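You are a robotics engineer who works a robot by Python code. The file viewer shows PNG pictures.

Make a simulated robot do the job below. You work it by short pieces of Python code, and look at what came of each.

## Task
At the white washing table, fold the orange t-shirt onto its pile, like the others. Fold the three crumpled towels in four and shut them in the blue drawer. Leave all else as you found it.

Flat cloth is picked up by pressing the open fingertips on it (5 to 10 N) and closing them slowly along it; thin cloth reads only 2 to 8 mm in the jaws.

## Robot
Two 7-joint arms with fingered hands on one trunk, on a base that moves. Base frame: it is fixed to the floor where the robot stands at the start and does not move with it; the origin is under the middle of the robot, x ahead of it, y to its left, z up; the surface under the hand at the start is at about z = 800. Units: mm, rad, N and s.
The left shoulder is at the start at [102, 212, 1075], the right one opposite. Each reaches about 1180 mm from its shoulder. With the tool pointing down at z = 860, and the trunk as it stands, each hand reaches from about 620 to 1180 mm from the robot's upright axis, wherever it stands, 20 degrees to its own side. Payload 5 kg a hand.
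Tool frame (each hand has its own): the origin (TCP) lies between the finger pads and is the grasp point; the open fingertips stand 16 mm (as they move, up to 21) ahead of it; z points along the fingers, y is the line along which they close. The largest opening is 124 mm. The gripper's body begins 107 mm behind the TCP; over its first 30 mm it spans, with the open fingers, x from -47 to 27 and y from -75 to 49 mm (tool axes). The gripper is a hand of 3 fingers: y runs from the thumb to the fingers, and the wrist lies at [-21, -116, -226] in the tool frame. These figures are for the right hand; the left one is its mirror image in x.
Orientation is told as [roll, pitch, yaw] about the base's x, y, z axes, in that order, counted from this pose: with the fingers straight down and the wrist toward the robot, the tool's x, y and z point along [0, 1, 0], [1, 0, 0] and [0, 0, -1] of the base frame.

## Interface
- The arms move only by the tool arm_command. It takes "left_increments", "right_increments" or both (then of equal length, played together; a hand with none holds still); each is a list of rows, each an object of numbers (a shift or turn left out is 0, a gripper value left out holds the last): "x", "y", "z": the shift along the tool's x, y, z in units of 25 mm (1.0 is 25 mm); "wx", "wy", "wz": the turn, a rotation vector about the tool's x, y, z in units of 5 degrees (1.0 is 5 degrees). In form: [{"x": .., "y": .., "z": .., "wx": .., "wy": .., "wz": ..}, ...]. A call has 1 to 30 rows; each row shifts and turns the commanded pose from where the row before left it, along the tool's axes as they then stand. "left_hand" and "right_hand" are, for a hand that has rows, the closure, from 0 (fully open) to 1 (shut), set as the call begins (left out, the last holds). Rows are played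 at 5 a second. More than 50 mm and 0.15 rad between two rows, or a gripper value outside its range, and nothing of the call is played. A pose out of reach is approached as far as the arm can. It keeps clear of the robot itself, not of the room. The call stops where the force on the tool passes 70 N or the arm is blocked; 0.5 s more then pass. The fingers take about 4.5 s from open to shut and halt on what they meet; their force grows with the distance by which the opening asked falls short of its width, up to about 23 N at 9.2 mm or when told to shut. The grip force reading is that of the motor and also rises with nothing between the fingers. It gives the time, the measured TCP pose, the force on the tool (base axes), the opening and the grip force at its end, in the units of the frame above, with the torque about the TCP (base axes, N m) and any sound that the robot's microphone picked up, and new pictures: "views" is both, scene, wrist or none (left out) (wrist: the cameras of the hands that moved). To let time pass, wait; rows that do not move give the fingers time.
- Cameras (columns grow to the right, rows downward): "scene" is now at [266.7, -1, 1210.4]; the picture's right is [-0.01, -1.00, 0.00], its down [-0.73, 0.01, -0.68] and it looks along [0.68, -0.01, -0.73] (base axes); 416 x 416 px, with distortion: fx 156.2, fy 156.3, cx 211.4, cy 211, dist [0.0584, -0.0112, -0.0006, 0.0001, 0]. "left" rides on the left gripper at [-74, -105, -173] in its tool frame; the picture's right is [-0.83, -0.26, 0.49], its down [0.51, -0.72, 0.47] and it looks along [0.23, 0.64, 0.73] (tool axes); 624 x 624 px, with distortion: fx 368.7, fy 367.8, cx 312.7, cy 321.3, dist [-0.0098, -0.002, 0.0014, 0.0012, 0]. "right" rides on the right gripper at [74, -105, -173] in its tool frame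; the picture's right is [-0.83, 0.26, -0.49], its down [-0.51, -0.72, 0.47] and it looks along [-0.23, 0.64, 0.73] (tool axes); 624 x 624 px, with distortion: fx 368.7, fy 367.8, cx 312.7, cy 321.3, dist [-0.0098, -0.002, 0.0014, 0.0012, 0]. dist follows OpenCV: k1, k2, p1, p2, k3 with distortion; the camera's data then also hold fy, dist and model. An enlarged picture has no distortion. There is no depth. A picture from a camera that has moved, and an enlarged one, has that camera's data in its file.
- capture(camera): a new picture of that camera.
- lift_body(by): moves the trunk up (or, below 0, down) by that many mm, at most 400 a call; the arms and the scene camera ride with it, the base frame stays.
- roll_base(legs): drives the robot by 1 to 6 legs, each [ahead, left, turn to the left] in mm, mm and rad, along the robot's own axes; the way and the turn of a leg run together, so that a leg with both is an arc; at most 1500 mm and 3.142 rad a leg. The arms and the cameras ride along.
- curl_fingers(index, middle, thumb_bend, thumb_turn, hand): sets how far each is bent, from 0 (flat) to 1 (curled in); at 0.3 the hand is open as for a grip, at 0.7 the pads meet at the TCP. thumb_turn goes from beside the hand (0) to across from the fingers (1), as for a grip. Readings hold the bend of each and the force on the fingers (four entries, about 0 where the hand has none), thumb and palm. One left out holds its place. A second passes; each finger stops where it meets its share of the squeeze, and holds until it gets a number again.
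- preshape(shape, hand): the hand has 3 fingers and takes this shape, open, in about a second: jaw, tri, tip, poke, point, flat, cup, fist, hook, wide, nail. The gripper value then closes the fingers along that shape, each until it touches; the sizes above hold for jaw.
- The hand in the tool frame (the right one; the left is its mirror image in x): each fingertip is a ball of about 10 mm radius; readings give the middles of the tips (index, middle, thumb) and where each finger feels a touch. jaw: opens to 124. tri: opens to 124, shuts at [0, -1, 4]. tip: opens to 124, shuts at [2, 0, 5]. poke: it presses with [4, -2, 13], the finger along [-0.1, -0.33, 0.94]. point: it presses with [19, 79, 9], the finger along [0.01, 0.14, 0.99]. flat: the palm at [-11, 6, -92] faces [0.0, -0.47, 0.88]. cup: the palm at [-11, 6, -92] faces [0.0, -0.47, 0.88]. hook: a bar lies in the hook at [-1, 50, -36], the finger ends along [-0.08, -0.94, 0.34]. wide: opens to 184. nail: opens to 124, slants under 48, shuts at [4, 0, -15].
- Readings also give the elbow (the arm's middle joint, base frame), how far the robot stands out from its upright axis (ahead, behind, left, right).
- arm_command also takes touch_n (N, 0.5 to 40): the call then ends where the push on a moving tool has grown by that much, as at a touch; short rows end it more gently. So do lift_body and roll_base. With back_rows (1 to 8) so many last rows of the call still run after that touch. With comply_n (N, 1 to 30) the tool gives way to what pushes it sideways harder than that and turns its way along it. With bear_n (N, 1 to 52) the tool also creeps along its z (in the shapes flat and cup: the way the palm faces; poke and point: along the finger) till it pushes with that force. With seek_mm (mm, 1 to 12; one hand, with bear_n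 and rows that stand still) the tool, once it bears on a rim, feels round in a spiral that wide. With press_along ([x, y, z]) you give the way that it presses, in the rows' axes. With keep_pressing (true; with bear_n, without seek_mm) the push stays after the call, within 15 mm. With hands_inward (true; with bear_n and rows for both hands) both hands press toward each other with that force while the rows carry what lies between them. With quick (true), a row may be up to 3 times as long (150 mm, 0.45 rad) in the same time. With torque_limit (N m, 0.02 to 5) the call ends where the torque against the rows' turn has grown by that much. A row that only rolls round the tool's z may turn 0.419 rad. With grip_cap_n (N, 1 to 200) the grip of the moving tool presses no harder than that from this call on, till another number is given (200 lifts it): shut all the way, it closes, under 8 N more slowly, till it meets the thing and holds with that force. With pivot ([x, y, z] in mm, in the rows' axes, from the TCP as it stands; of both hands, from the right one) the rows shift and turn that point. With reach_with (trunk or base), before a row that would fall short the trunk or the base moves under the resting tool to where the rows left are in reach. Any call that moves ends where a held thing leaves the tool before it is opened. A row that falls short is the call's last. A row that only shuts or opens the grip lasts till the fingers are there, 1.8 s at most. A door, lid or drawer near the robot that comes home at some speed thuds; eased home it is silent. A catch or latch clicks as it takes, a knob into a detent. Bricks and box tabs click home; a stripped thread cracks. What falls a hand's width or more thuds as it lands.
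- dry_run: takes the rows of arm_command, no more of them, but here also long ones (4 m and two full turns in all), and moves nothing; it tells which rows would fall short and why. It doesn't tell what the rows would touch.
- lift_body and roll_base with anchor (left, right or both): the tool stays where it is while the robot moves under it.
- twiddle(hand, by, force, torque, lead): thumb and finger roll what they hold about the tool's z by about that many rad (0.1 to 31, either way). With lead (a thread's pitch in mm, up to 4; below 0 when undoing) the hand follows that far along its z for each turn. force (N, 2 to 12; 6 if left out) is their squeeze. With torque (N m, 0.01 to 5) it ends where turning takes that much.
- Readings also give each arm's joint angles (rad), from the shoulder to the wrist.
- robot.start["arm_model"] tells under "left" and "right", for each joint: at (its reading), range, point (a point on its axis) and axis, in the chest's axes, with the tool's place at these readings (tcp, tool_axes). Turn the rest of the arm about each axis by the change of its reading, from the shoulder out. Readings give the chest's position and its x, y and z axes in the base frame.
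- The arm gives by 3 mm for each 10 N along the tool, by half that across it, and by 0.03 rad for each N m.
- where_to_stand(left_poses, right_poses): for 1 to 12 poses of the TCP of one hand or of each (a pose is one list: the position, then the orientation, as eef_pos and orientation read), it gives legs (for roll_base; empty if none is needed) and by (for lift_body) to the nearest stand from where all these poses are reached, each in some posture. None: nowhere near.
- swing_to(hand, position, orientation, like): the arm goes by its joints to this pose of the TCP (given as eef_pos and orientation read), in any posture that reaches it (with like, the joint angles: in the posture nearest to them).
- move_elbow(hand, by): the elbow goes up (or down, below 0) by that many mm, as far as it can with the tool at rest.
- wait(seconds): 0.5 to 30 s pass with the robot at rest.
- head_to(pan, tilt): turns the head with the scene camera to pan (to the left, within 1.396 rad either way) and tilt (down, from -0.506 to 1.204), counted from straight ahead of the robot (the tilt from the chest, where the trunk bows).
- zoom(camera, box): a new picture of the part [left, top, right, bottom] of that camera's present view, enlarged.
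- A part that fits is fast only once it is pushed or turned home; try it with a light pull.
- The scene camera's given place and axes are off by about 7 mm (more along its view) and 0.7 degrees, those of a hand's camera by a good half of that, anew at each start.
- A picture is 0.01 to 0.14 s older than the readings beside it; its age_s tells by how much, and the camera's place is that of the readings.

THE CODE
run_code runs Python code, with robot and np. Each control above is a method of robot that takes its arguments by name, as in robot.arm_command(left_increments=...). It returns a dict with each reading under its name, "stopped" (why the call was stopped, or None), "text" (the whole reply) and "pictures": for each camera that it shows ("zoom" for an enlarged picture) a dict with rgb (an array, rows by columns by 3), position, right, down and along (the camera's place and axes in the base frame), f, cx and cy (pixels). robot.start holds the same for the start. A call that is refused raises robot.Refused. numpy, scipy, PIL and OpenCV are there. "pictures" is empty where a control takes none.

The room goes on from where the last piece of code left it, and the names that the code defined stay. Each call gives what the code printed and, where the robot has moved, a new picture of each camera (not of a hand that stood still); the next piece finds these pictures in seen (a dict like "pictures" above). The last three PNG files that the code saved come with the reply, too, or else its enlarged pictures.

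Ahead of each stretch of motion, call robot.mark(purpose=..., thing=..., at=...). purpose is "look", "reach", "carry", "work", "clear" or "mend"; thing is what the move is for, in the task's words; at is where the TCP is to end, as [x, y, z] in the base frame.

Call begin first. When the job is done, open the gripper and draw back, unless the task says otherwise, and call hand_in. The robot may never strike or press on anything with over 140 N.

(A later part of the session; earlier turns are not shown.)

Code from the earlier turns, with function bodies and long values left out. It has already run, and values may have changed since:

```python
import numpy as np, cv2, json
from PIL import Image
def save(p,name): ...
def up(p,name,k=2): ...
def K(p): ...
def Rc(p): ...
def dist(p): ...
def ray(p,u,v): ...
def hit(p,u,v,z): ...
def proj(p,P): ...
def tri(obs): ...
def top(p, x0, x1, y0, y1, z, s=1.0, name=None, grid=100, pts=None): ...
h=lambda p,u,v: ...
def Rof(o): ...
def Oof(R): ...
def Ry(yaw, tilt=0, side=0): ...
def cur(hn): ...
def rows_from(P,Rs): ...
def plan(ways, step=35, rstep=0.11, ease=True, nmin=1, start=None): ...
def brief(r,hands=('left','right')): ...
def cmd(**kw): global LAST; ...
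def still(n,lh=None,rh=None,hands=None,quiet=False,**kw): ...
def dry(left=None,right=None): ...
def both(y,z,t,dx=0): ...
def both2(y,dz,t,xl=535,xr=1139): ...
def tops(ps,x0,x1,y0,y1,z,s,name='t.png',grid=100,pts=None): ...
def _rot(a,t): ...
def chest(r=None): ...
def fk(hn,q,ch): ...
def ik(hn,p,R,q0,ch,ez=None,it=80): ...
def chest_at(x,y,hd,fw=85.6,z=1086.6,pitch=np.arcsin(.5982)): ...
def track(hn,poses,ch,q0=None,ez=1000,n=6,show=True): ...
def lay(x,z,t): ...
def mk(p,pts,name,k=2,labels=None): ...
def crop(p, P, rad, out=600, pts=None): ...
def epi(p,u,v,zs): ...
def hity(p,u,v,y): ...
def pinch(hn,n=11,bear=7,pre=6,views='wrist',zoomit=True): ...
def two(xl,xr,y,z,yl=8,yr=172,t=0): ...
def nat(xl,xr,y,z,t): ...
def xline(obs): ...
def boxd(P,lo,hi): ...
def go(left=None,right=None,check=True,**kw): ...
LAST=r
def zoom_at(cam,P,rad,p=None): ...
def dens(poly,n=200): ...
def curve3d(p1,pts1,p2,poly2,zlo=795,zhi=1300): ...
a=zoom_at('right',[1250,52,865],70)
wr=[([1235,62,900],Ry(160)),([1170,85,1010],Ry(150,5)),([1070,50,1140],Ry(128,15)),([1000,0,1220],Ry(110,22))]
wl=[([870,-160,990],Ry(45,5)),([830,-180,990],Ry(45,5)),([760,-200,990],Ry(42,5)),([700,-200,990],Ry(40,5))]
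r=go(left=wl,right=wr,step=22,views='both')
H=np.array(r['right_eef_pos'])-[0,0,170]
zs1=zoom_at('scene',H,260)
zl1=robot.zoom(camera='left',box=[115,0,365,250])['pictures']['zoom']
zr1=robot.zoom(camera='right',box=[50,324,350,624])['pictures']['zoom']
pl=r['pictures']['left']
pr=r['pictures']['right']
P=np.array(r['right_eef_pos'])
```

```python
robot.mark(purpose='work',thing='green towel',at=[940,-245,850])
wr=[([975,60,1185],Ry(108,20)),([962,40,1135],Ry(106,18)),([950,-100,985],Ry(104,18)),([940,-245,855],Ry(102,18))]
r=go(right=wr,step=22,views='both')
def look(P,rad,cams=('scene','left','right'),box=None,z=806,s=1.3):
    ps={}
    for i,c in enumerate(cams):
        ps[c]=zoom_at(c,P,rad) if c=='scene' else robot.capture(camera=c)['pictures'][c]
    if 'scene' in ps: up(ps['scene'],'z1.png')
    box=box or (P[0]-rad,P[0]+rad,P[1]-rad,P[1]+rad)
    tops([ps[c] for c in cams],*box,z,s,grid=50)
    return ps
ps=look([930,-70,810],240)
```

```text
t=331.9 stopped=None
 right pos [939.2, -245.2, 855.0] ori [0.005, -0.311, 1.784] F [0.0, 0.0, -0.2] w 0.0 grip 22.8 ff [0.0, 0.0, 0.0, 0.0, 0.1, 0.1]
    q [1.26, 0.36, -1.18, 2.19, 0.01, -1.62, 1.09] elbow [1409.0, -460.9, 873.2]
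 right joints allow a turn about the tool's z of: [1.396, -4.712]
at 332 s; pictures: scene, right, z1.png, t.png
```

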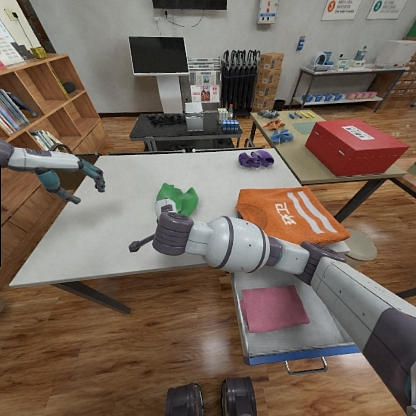

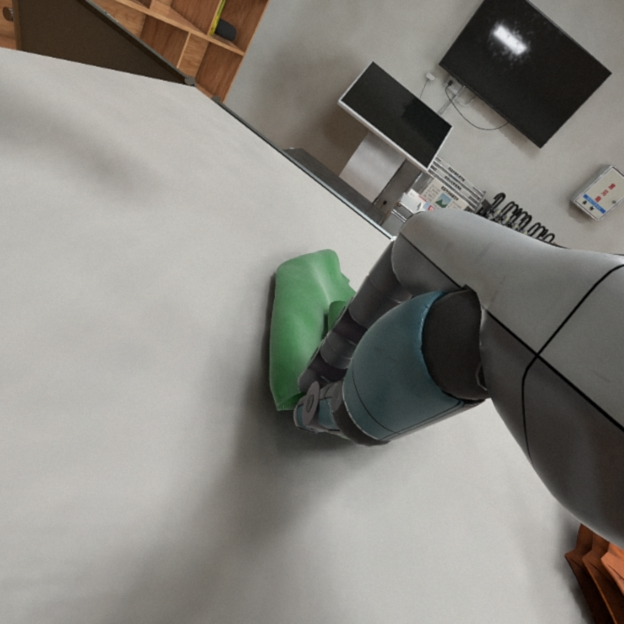

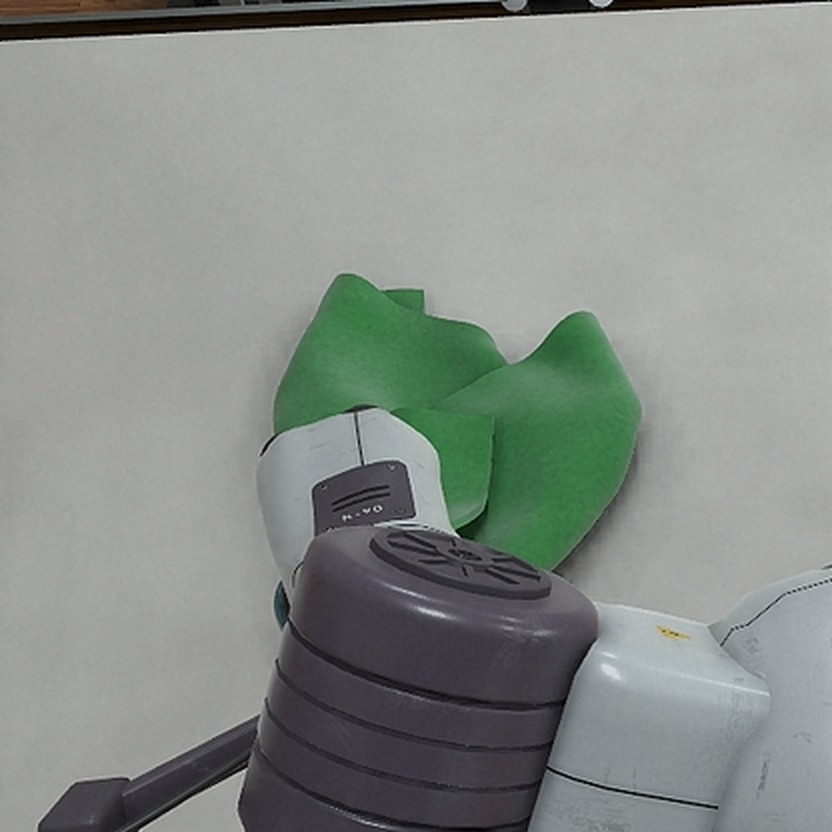

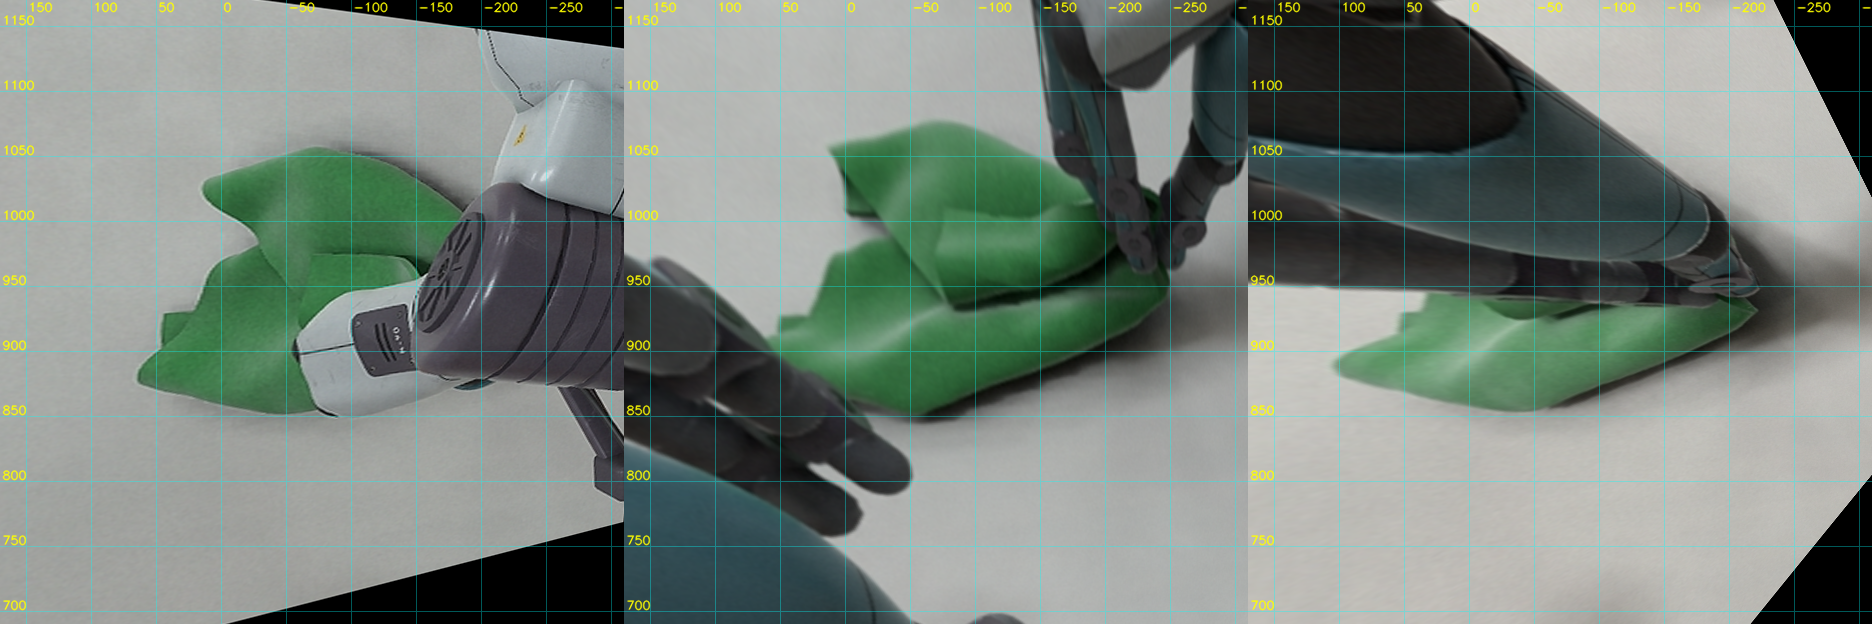

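```python
robot.mark(purpose='mend',thing='right elbow clear of the pile',at=LAST['right_eef_pos'])
r=robot.move_elbow(hand='right',by=190); LAST=r; brief(r,['right'])
zl1=zoom_at('left',[960,-70,820],170); up(zl1,'z1.png',1)
zs1=zoom_at('scene',[960,-50,820],160); up(zs1,'z2.png')
zp=zoom_at('scene',[1390,-240,850],260); up(zp,'z3.png')
```

```text
t=333.8 stopped=None
 right pos [938.8, -245.6, 854.8] ori [0.005, -0.314, 1.782] F [-0.1, 0.1, -0.2] w 0.0 grip 23.2 ff [0.0, 0.0, 0.1, 0.0, 0.0, 0.0]
    q [1.76, 0.43, -1.67, 2.19, 0.23, -1.56, 1.58] elbow [1437.0, -356.9, 1053.1]
at 334 s; pictures: scene, z1.png, z2.png, z3.png
```

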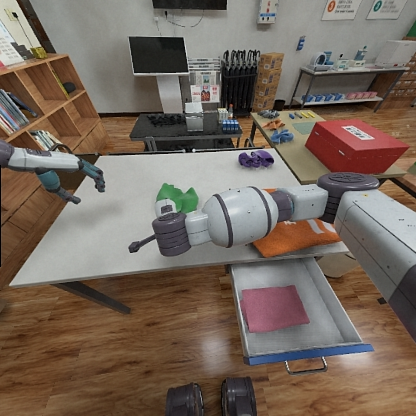

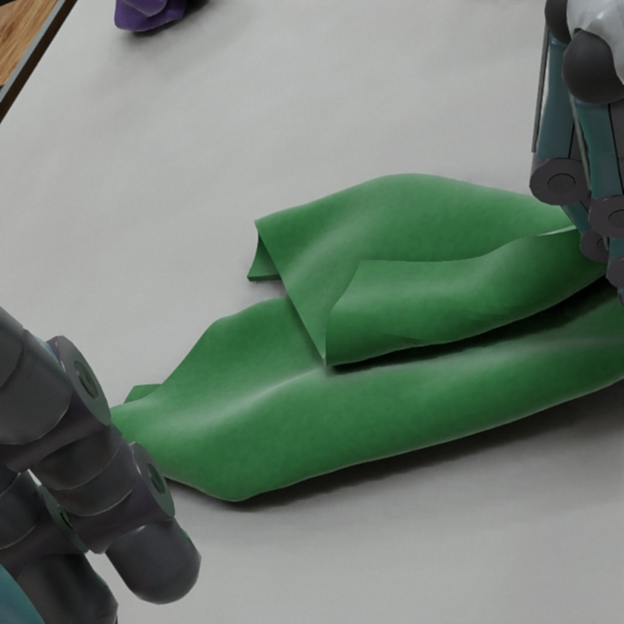

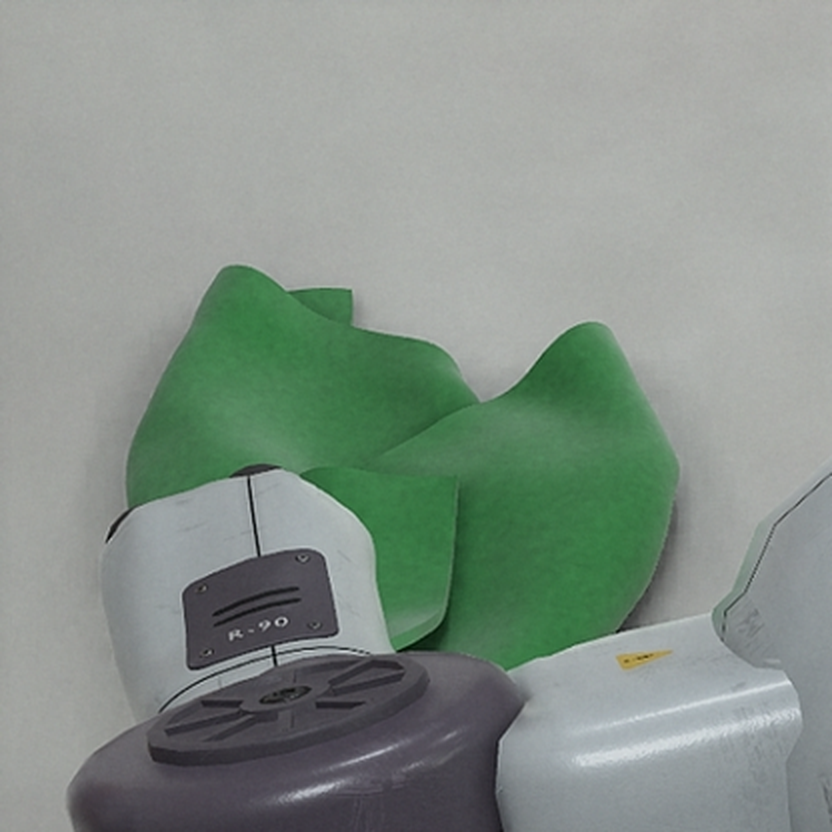

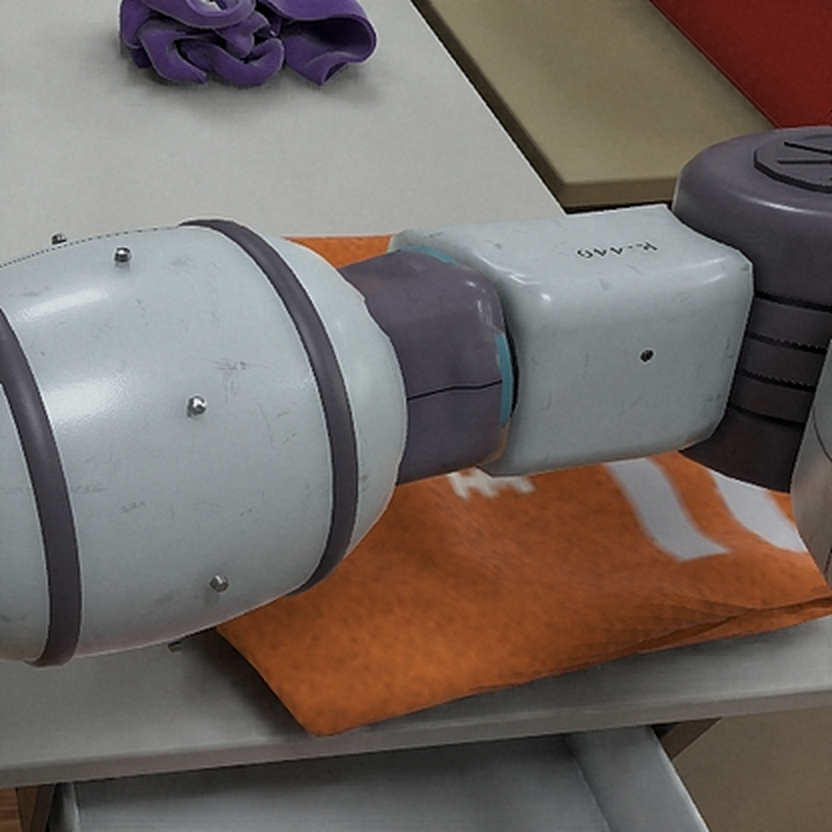

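```python
robot.mark(purpose='clear',thing='green towel',at=[950,-255,900])
p,R=cur('right')
r=go(right=[(p+[0,-4,2],R)],rh=0.68,nmin=6,ease=False,quiet=True)
robot.mark(purpose='reach',thing='green towel',at=[1050,-25,915])
wr=[([945,-262,895],Ry(104,16)),([1000,-180,945],Ry(140,10)),([1055,-30,915],Ry(185,8))]
wl=[([715,-180,985],Ry(35,6)),([770,-80,960],Ry(18,7)),([850,15,915],Ry(0,8))]
r=go(left=wl,right=wr,step=28,lh=0.68,views='both')
ps=look([955,-40,812],170,z=815,s=1.8)
up(zoom_at('left',[890,20,815],90),'z2.png',1); up(zoom_at('right',[1015,-10,815],90),'z3.png',1)
Image.fromarray(np.hstack([np.array(Image.open('z1.png').resize((624,624))),np.array(Image.open('z2.png')),np.array(Image.open('z3.png'))])).save('z4.png')
tops([ps[c] for c in ps],785,1125,-210,130,815,1.8,grid=50)
```

```text
t=340.1 stopped=None
 left pos [849.7, 14.4, 914.6] ori [-0.005, -0.138, 0.003] F [-0.2, 0.3, -0.1] w 40.3 grip 0.1 ff [0.0, 0.0, 0.0, 0.0, 0.0, 0.1]
    q [1.8, 0.63, -1.15, 1.03, 1.99, -1.4, -1.27] elbow [590.0, -390.9, 1098.0]
 right pos [1055.4, -31.0, 916.0] ori [0.002, -0.138, -3.058] F [0.0, -0.3, 0.1] w 39.7 grip 0.0 ff [0.0, 0.0, 0.0, 0.0, 0.1, 0.0]
    q [1.93, 0.5, -1.47, 1.23, 2.11, -1.12, -1.09] elbow [1467.0, -349.0, 1137.0]
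 left joints allow a turn about the tool's z of: [1.047, -4.189] | right joints allow a turn about the tool's z of: [3.84, -1.92]
at 340 s; pictures: scene, right, left, z3.png, z4.png, t.png
```

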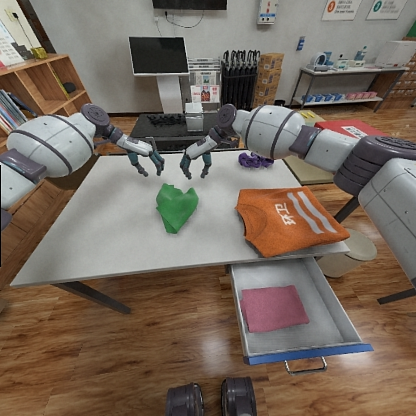

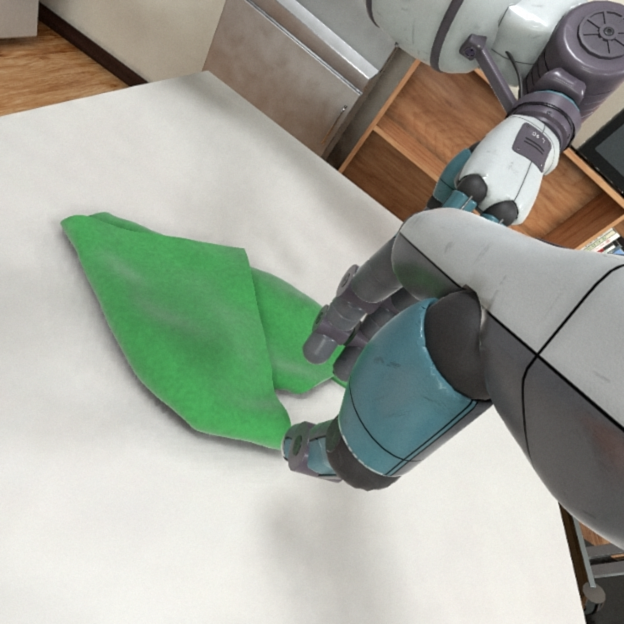

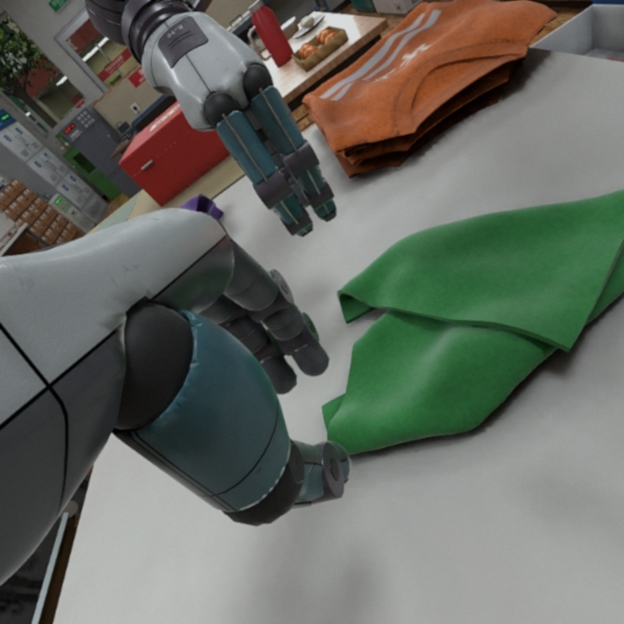

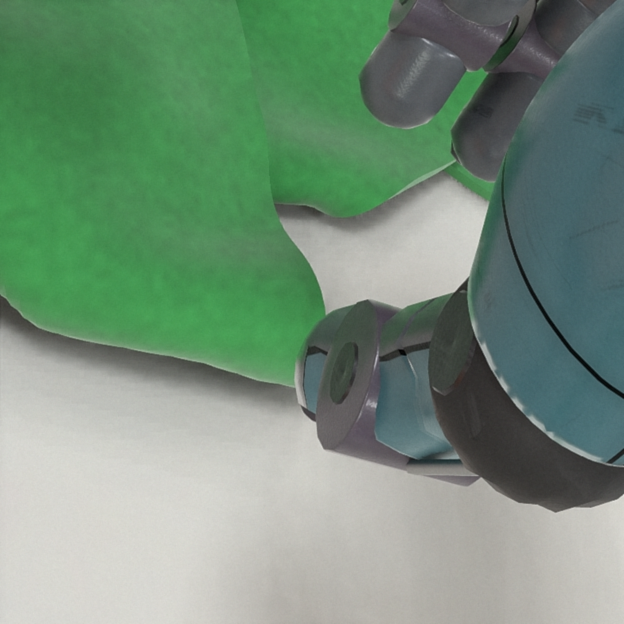

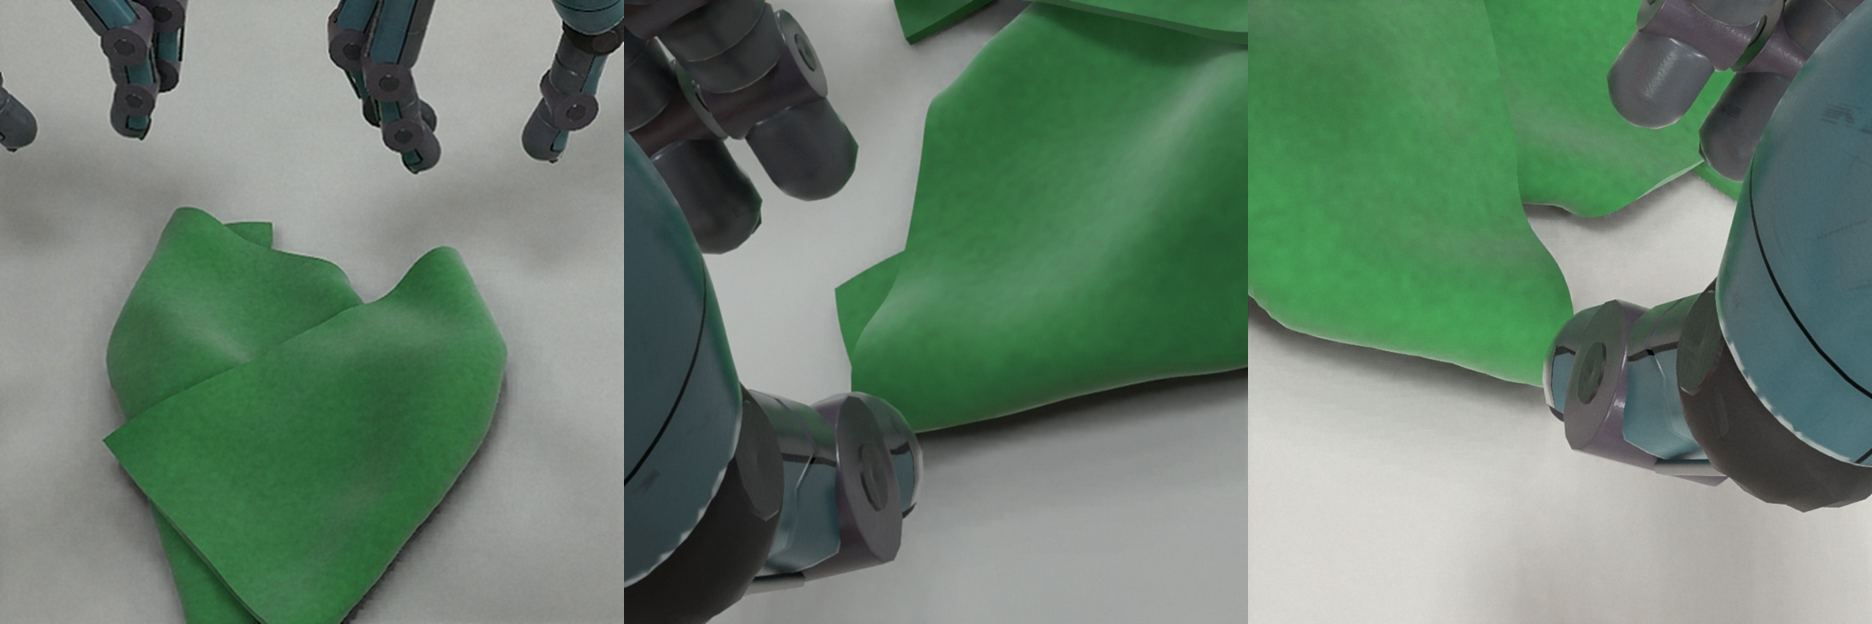

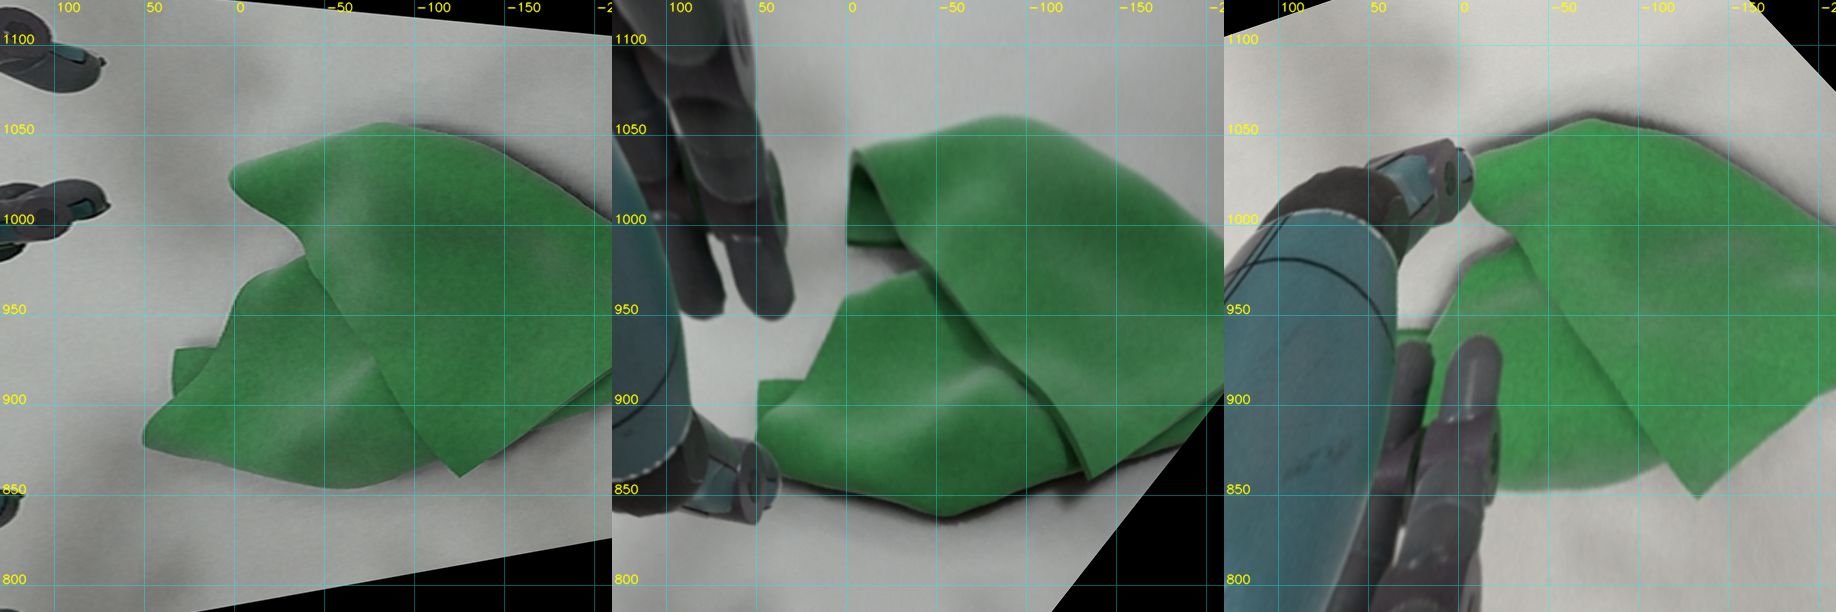

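```python
robot.mark(purpose='work',thing='green towel',at=[1031,-32,818])
wl=[([870,19,865],Ry(-11,3)),([874,19,831],Ry(-13,1))]
wr=[([1035,-32,862],Ry(195,3)),([1031,-32,827],Ry(198,1))]
r=go(left=wl,right=wr,step=22,quiet=True)
r=pinch(('left','right'),n=9,pre=7)
```

```text
t=343.9 stopped=None
 left pos [874.6, 19.0, 821.3] ori [0.003, -0.024, -0.225] F [-1.4, 1.8, 6.6] w 38.9 grip 0.1 ff [0.0, 0.0, 0.0, 0.0, 0.1, 0.1]
    q [1.76, 0.48, -1.2, 0.84, 1.88, -1.48, -1.52] elbow [655.9, -361.8, 1073.0]
 right pos [1030.6, -31.8, 815.4] ori [-0.005, -0.021, -2.831] F [0.2, -1.1, 5.4] w 40.1 grip 0.1 ff [0.1, 0.0, 0.0, 0.1, 0.0, 0.0]
    q [1.87, 0.34, -1.52, 1.04, 2.05, -1.22, -1.34] elbow [1396.0, -329.9, 1099.9]
 left joints allow a turn about the tool's z of: [0.698, -4.538] | right joints allow a turn about the tool's z of: [4.014, -1.571]
t=347.6 stopped=None
 left pos [875.0, 19.5, 822.0] ori [0.003, -0.023, -0.227] F [0.5, 1.0, 7.0] w 0.0 grip 23.3 ff [0.0, 0.0, 0.0, 0.0, 0.1, 0.1]
    q [1.77, 0.48, -1.2, 0.84, 1.88, -1.48, -1.52] elbow [657.0, -361.8, 1072.9]
 right pos [1030.0, -31.6, 815.2] ori [-0.009, -0.019, -2.831] F [-2.2, -0.4, 6.5] w 0.2 grip 22.8 ff [0.1, 0.1, 0.0, 0.0, 0.1, 0.0]
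    q [1.86, 0.34, -1.52, 1.04, 2.04, -1.22, -1.33] elbow [1395.9, -329.9, 1099.0]
 left joints allow a turn about the tool's z of: [0.698, -4.538] | right joints allow a turn about the tool's z of: [4.014, -1.571]
at 348 s; pictures: scene, right, left, p_left.png, p_right.png
```

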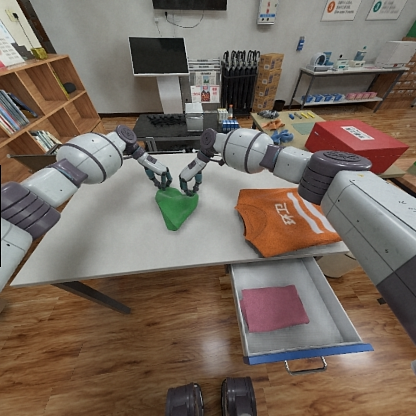

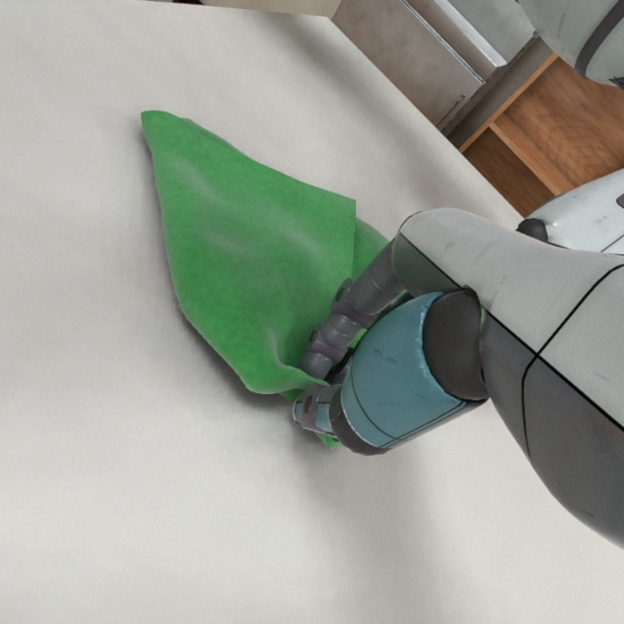

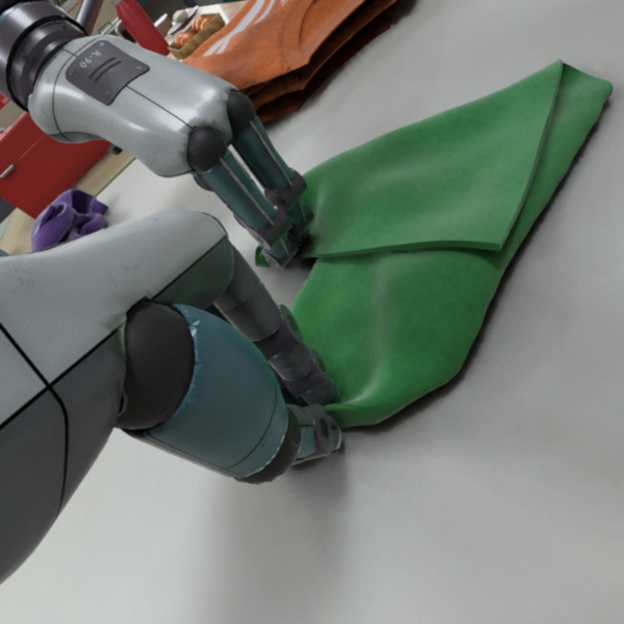

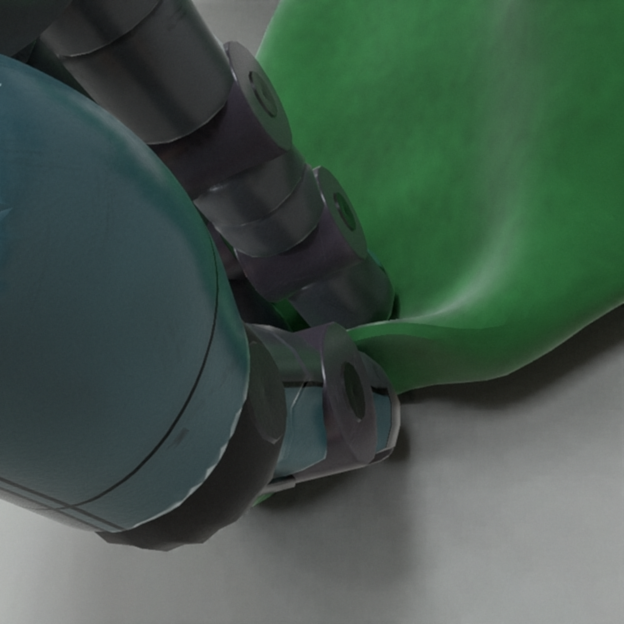

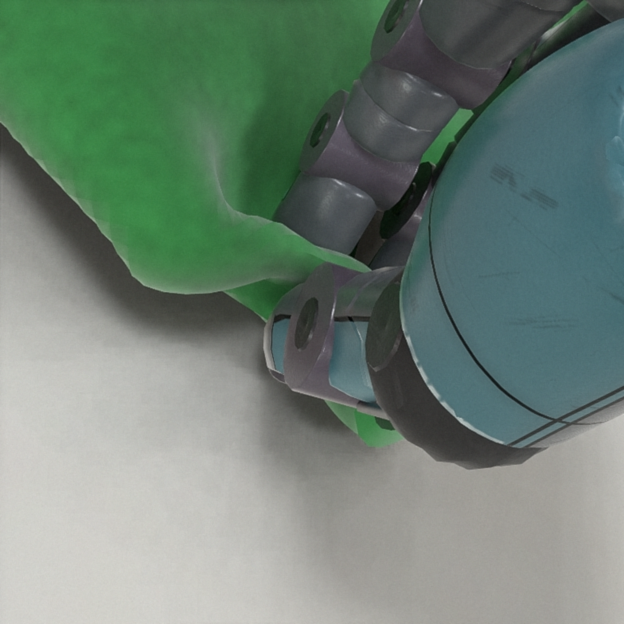

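```python
robot.mark(purpose='work',thing='green towel',at=[1060,-170,1110])
wl=[([872,15,860],Ry(-12,1)),([835,-70,985],Ry(-4,3)),([790,-170,1114],Ry(2,6))]
wr=[([1033,-34,855],Ry(196,1)),([1048,-90,980],Ry(186,3)),([1060,-170,1110],Ry(178,6))]
r=go(left=wl,right=wr,step=22,views='both')
zs1=zoom_at('scene',[925,-190,990],270); up(zs1,'z1.png')
```

```text
t=351.9 stopped=None
 left pos [791.0, -169.7, 1109.6] ori [0.002, -0.097, 0.033] F [-0.1, 0.5, -0.5] w 0.0 grip 23.2 ff [0.0, 0.0, 0.0, 0.0, 0.0, 0.0]
    q [1.87, 1.03, -1.02, 1.68, 2.08, -1.47, -0.86] elbow [451.0, -514.9, 1164.0]
 right pos [1059.9, -168.8, 1106.1] ori [0.007, -0.1, 3.114] F [-0.5, -0.1, -0.3] w 0.2 grip 22.7 ff [0.1, 0.0, 0.0, 0.0, 0.0, 0.0]
    q [2.17, 0.71, -1.44, 1.75, 2.04, -1.09, -0.56] elbow [1556.1, -398.0, 1239.9]
 left joints allow a turn about the tool's z of: [2.094, -4.014] | right joints allow a turn about the tool's z of: [3.84, -2.443]
at 353 s; pictures: scene, right, left, z1.png
```

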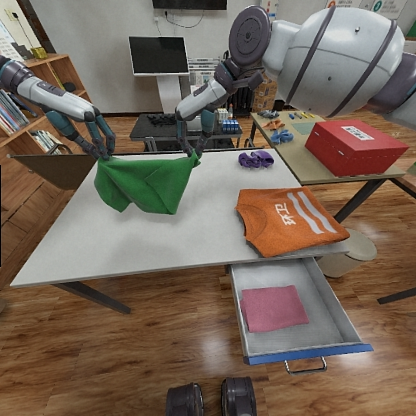

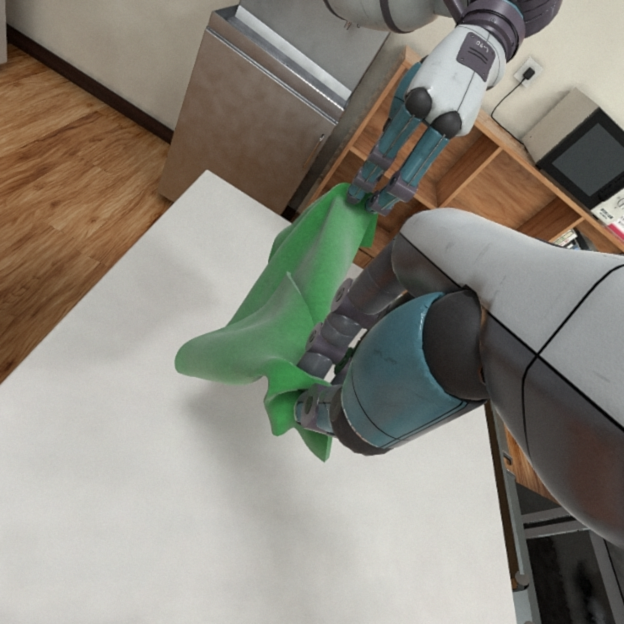

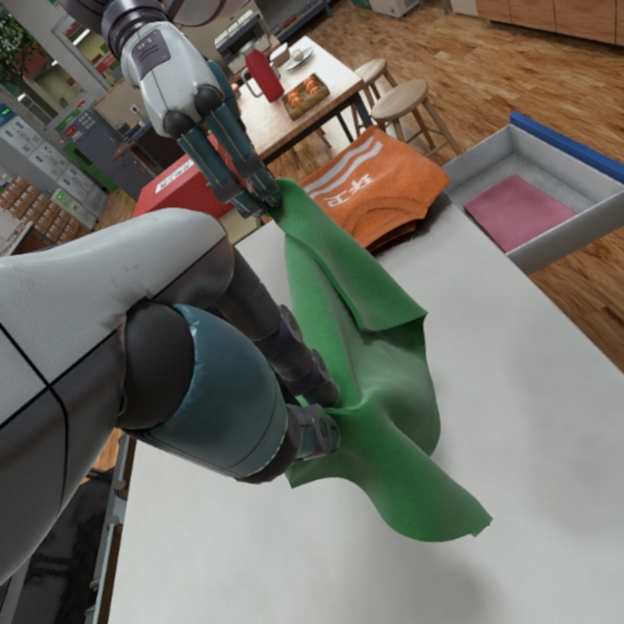

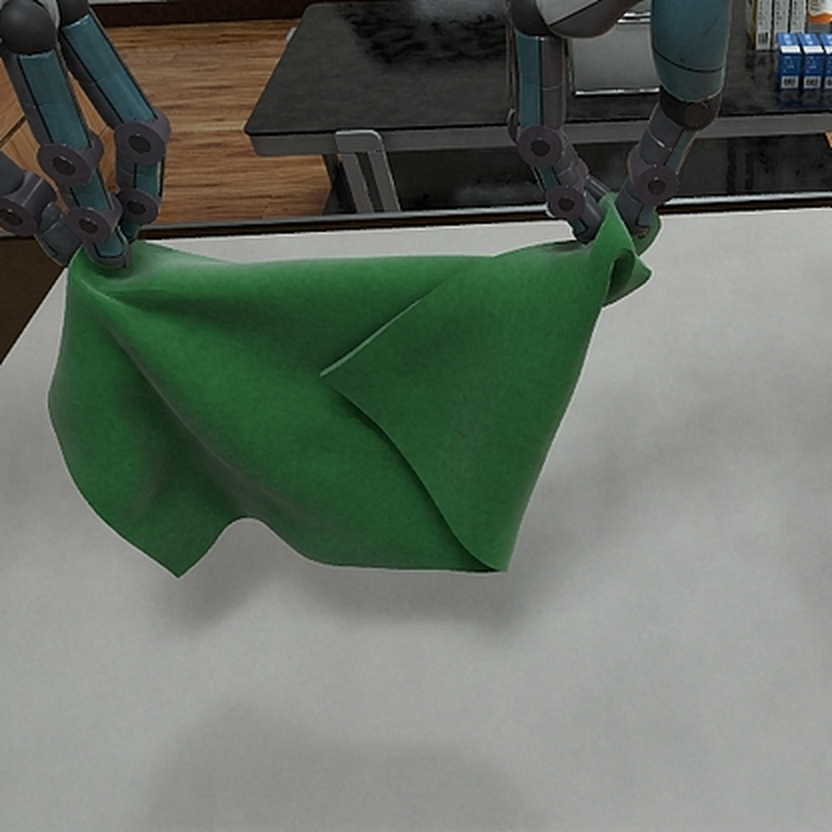

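```python
robot.mark(purpose='work',thing='green towel',at=[1075,-170,1120])
wl=[([787,-170,1120],Ry(2,6))]
wr=[([1075,-170,1120],Ry(250,8))]
r=go(left=wl,right=wr,step=22,rstep=0.10,views='both')
zs1=zoom_at('scene',[935,-190,990],270); up(zs1,'z1.png')
```

```text
t=356.4 stopped=None
 left pos [788.2, -170.4, 1119.7] ori [0.0, -0.113, 0.033] F [4.0, 0.4, -0.4] w 0.0 grip 23.1 ff [0.1, 0.1, 0.1, 0.1, 0.0, 0.0]
    q [1.88, 1.03, -1.0, 1.67, 2.09, -1.48, -0.86] elbow [451.0, -515.1, 1164.8]
 right pos [1074.4, -170.3, 1120.2] ori [0.002, -0.14, -1.929] F [-4.7, -0.4, -0.3] w 0.2 grip 22.9 ff [0.0, 0.0, 0.1, 0.1, 0.0, 0.0]
    q [2.12, 0.38, -1.33, 1.27, 2.33, -1.97, -1.62] elbow [1415.0, -324.9, 1223.1]
 left joints allow a turn about the tool's z of: [2.094, -4.014] | right joints allow a turn about the tool's z of: [5.061, -1.047]
at 357 s; pictures: scene, right, left, z1.png
```

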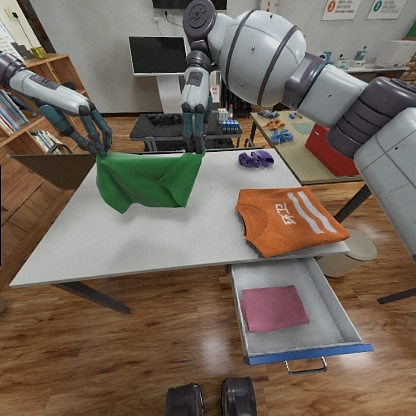

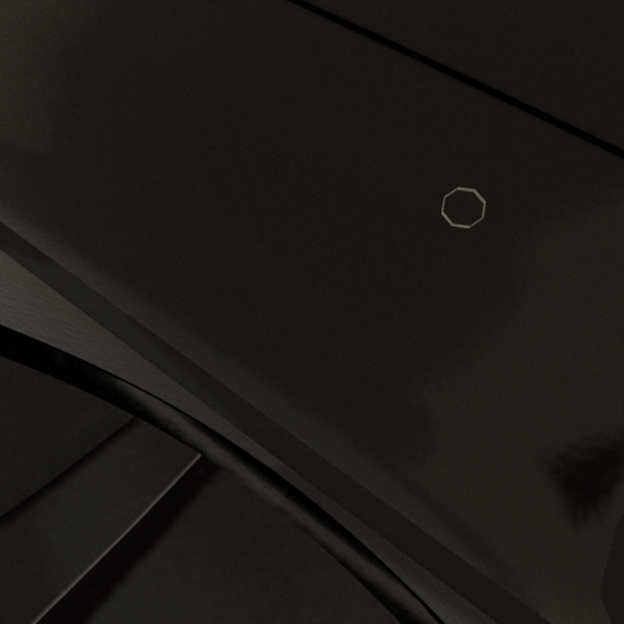

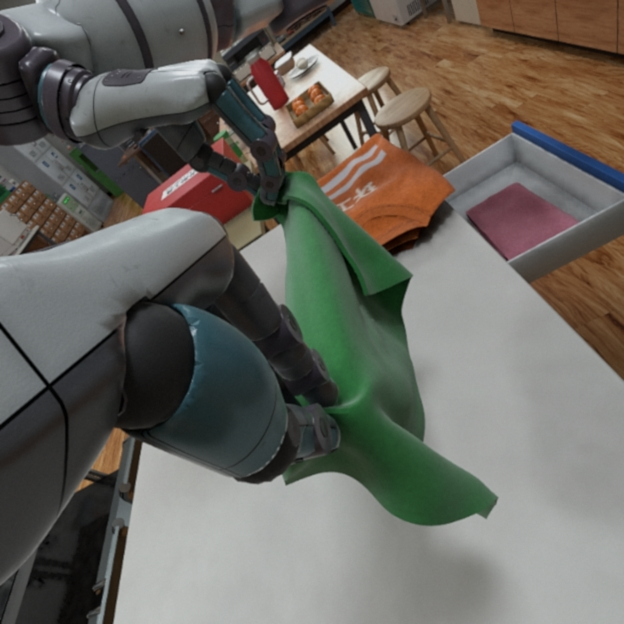

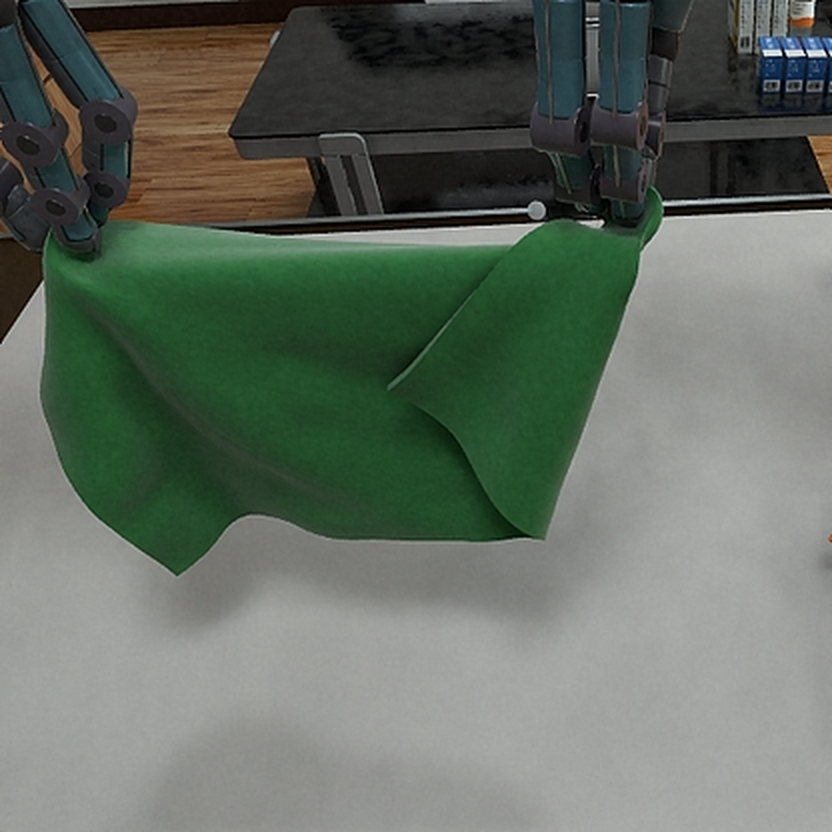

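```python
robot.mark(purpose='work',thing='green towel',at=[1050,-10,826])
def t2(xl,xr,y,z,yl,yr,t=0): return ([xl,y,z+5],Ry(yl,t)),([xr,y,z],Ry(yr,t))
seq=[t2(782,1060,-215,1065,2,222,5),t2(775,1052,-140,955,0,195,3),t2(772,1050,-45,855,-3,186,1),t2(771,1050,-10,826,-4,184,0)]
r=go([s[0] for s in seq],[s[1] for s in seq],step=22,quiet=True)
robot.mark(purpose='clear',thing='green towel',at=[1065,-10,880])
r=go(right=[([1066,-10,829],Ry(184))],rh=0.58,nmin=9,ease=False,quiet=True)
robot.mark(purpose='reach',thing='green towel',at=[970,-110,920])
r=go(right=[([1068,-12,880],Ry(180,2)),([1000,-110,925],Ry(165,2))],step=26,views='both')
ps=look([915,-110,810],250,z=808,s=1.25)
```

```text
t=367.2 stopped=None
 right pos [1000.2, -109.7, 924.4] ori [-0.004, -0.037, 2.882] F [-0.1, -0.3, -0.2] w 52.7 grip 0.0 ff [0.1, 0.0, 0.0, 0.1, 0.0, 0.0]
    q [2.05, 0.57, -1.63, 1.65, 1.72, -0.83, -0.31] elbow [1498.0, -360.0, 1181.9]
 right joints allow a turn about the tool's z of: [3.142, -2.793]
at 367 s; pictures: scene, right, left, z1.png, t.png
```

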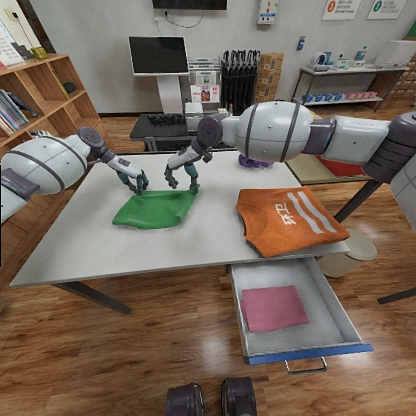

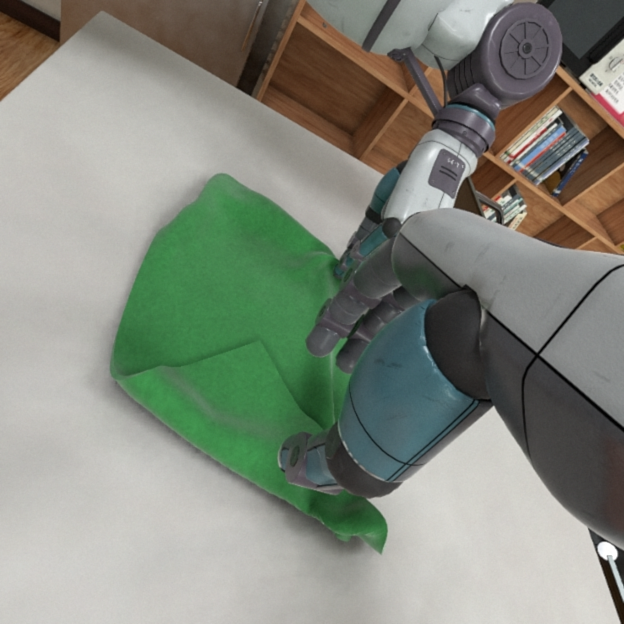

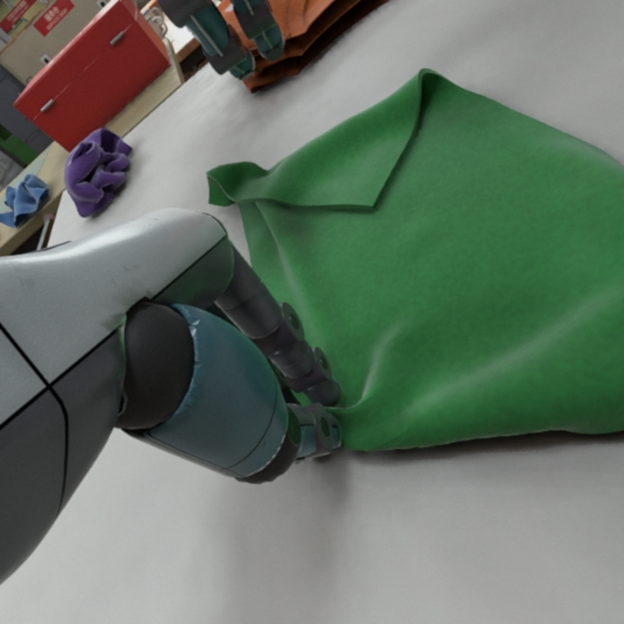

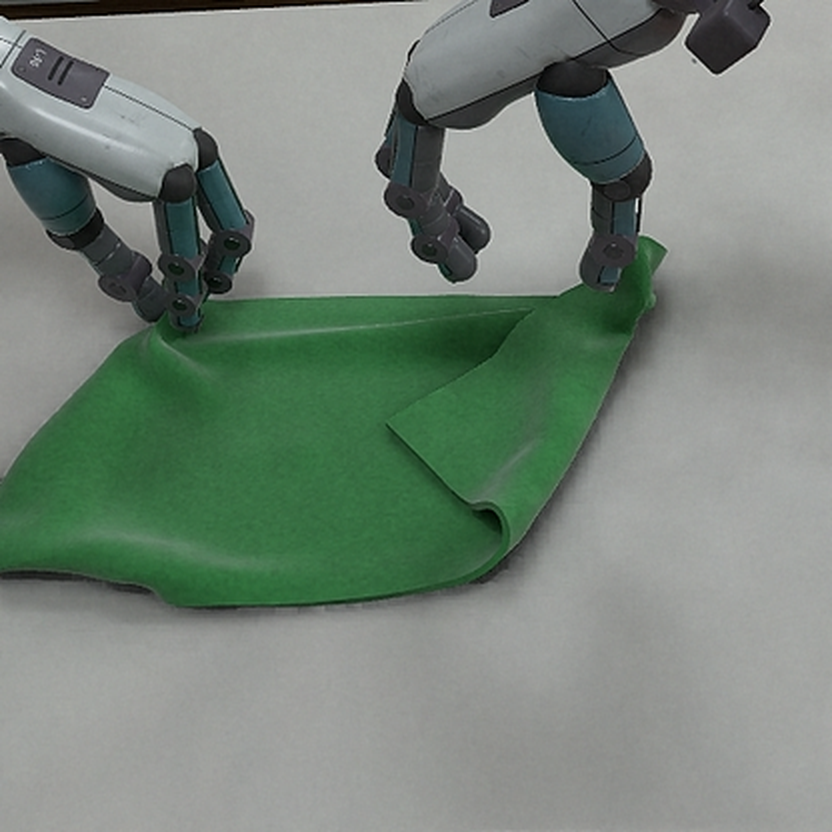

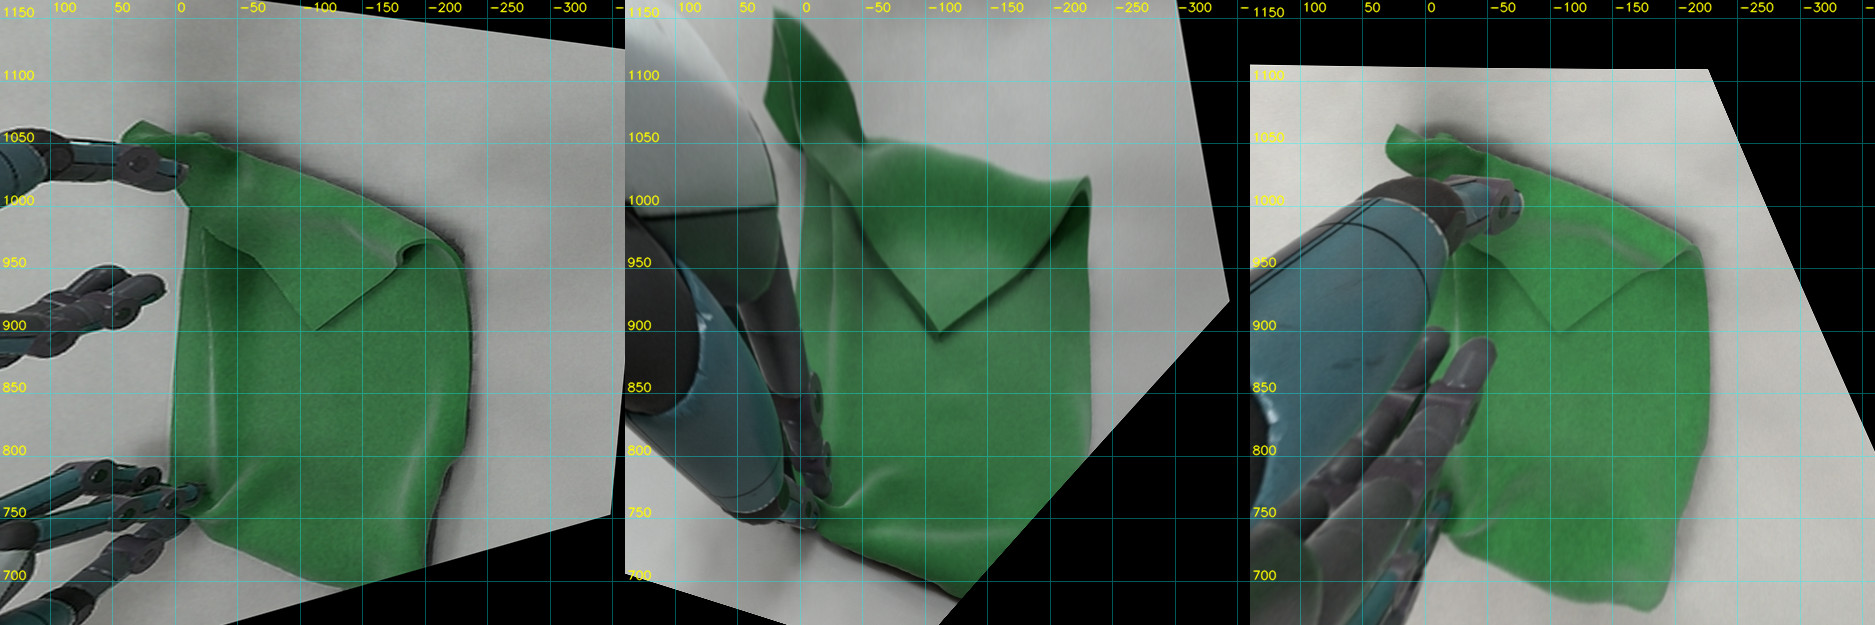

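```python
Q=[1055,0,825]
qs=zoom_at('scene',Q,75); ql=zoom_at('left',Q,75); qr=zoom_at('right',Q,75)
Image.fromarray(np.hstack([cv2.resize(np.asarray(q['rgb']).astype(np.uint8),(624,624),interpolation=cv2.INTER_CUBIC) for q in (qs,ql,qr)])).save('z1.png')
```

```text
at 367 s; pictures: z1.png
```

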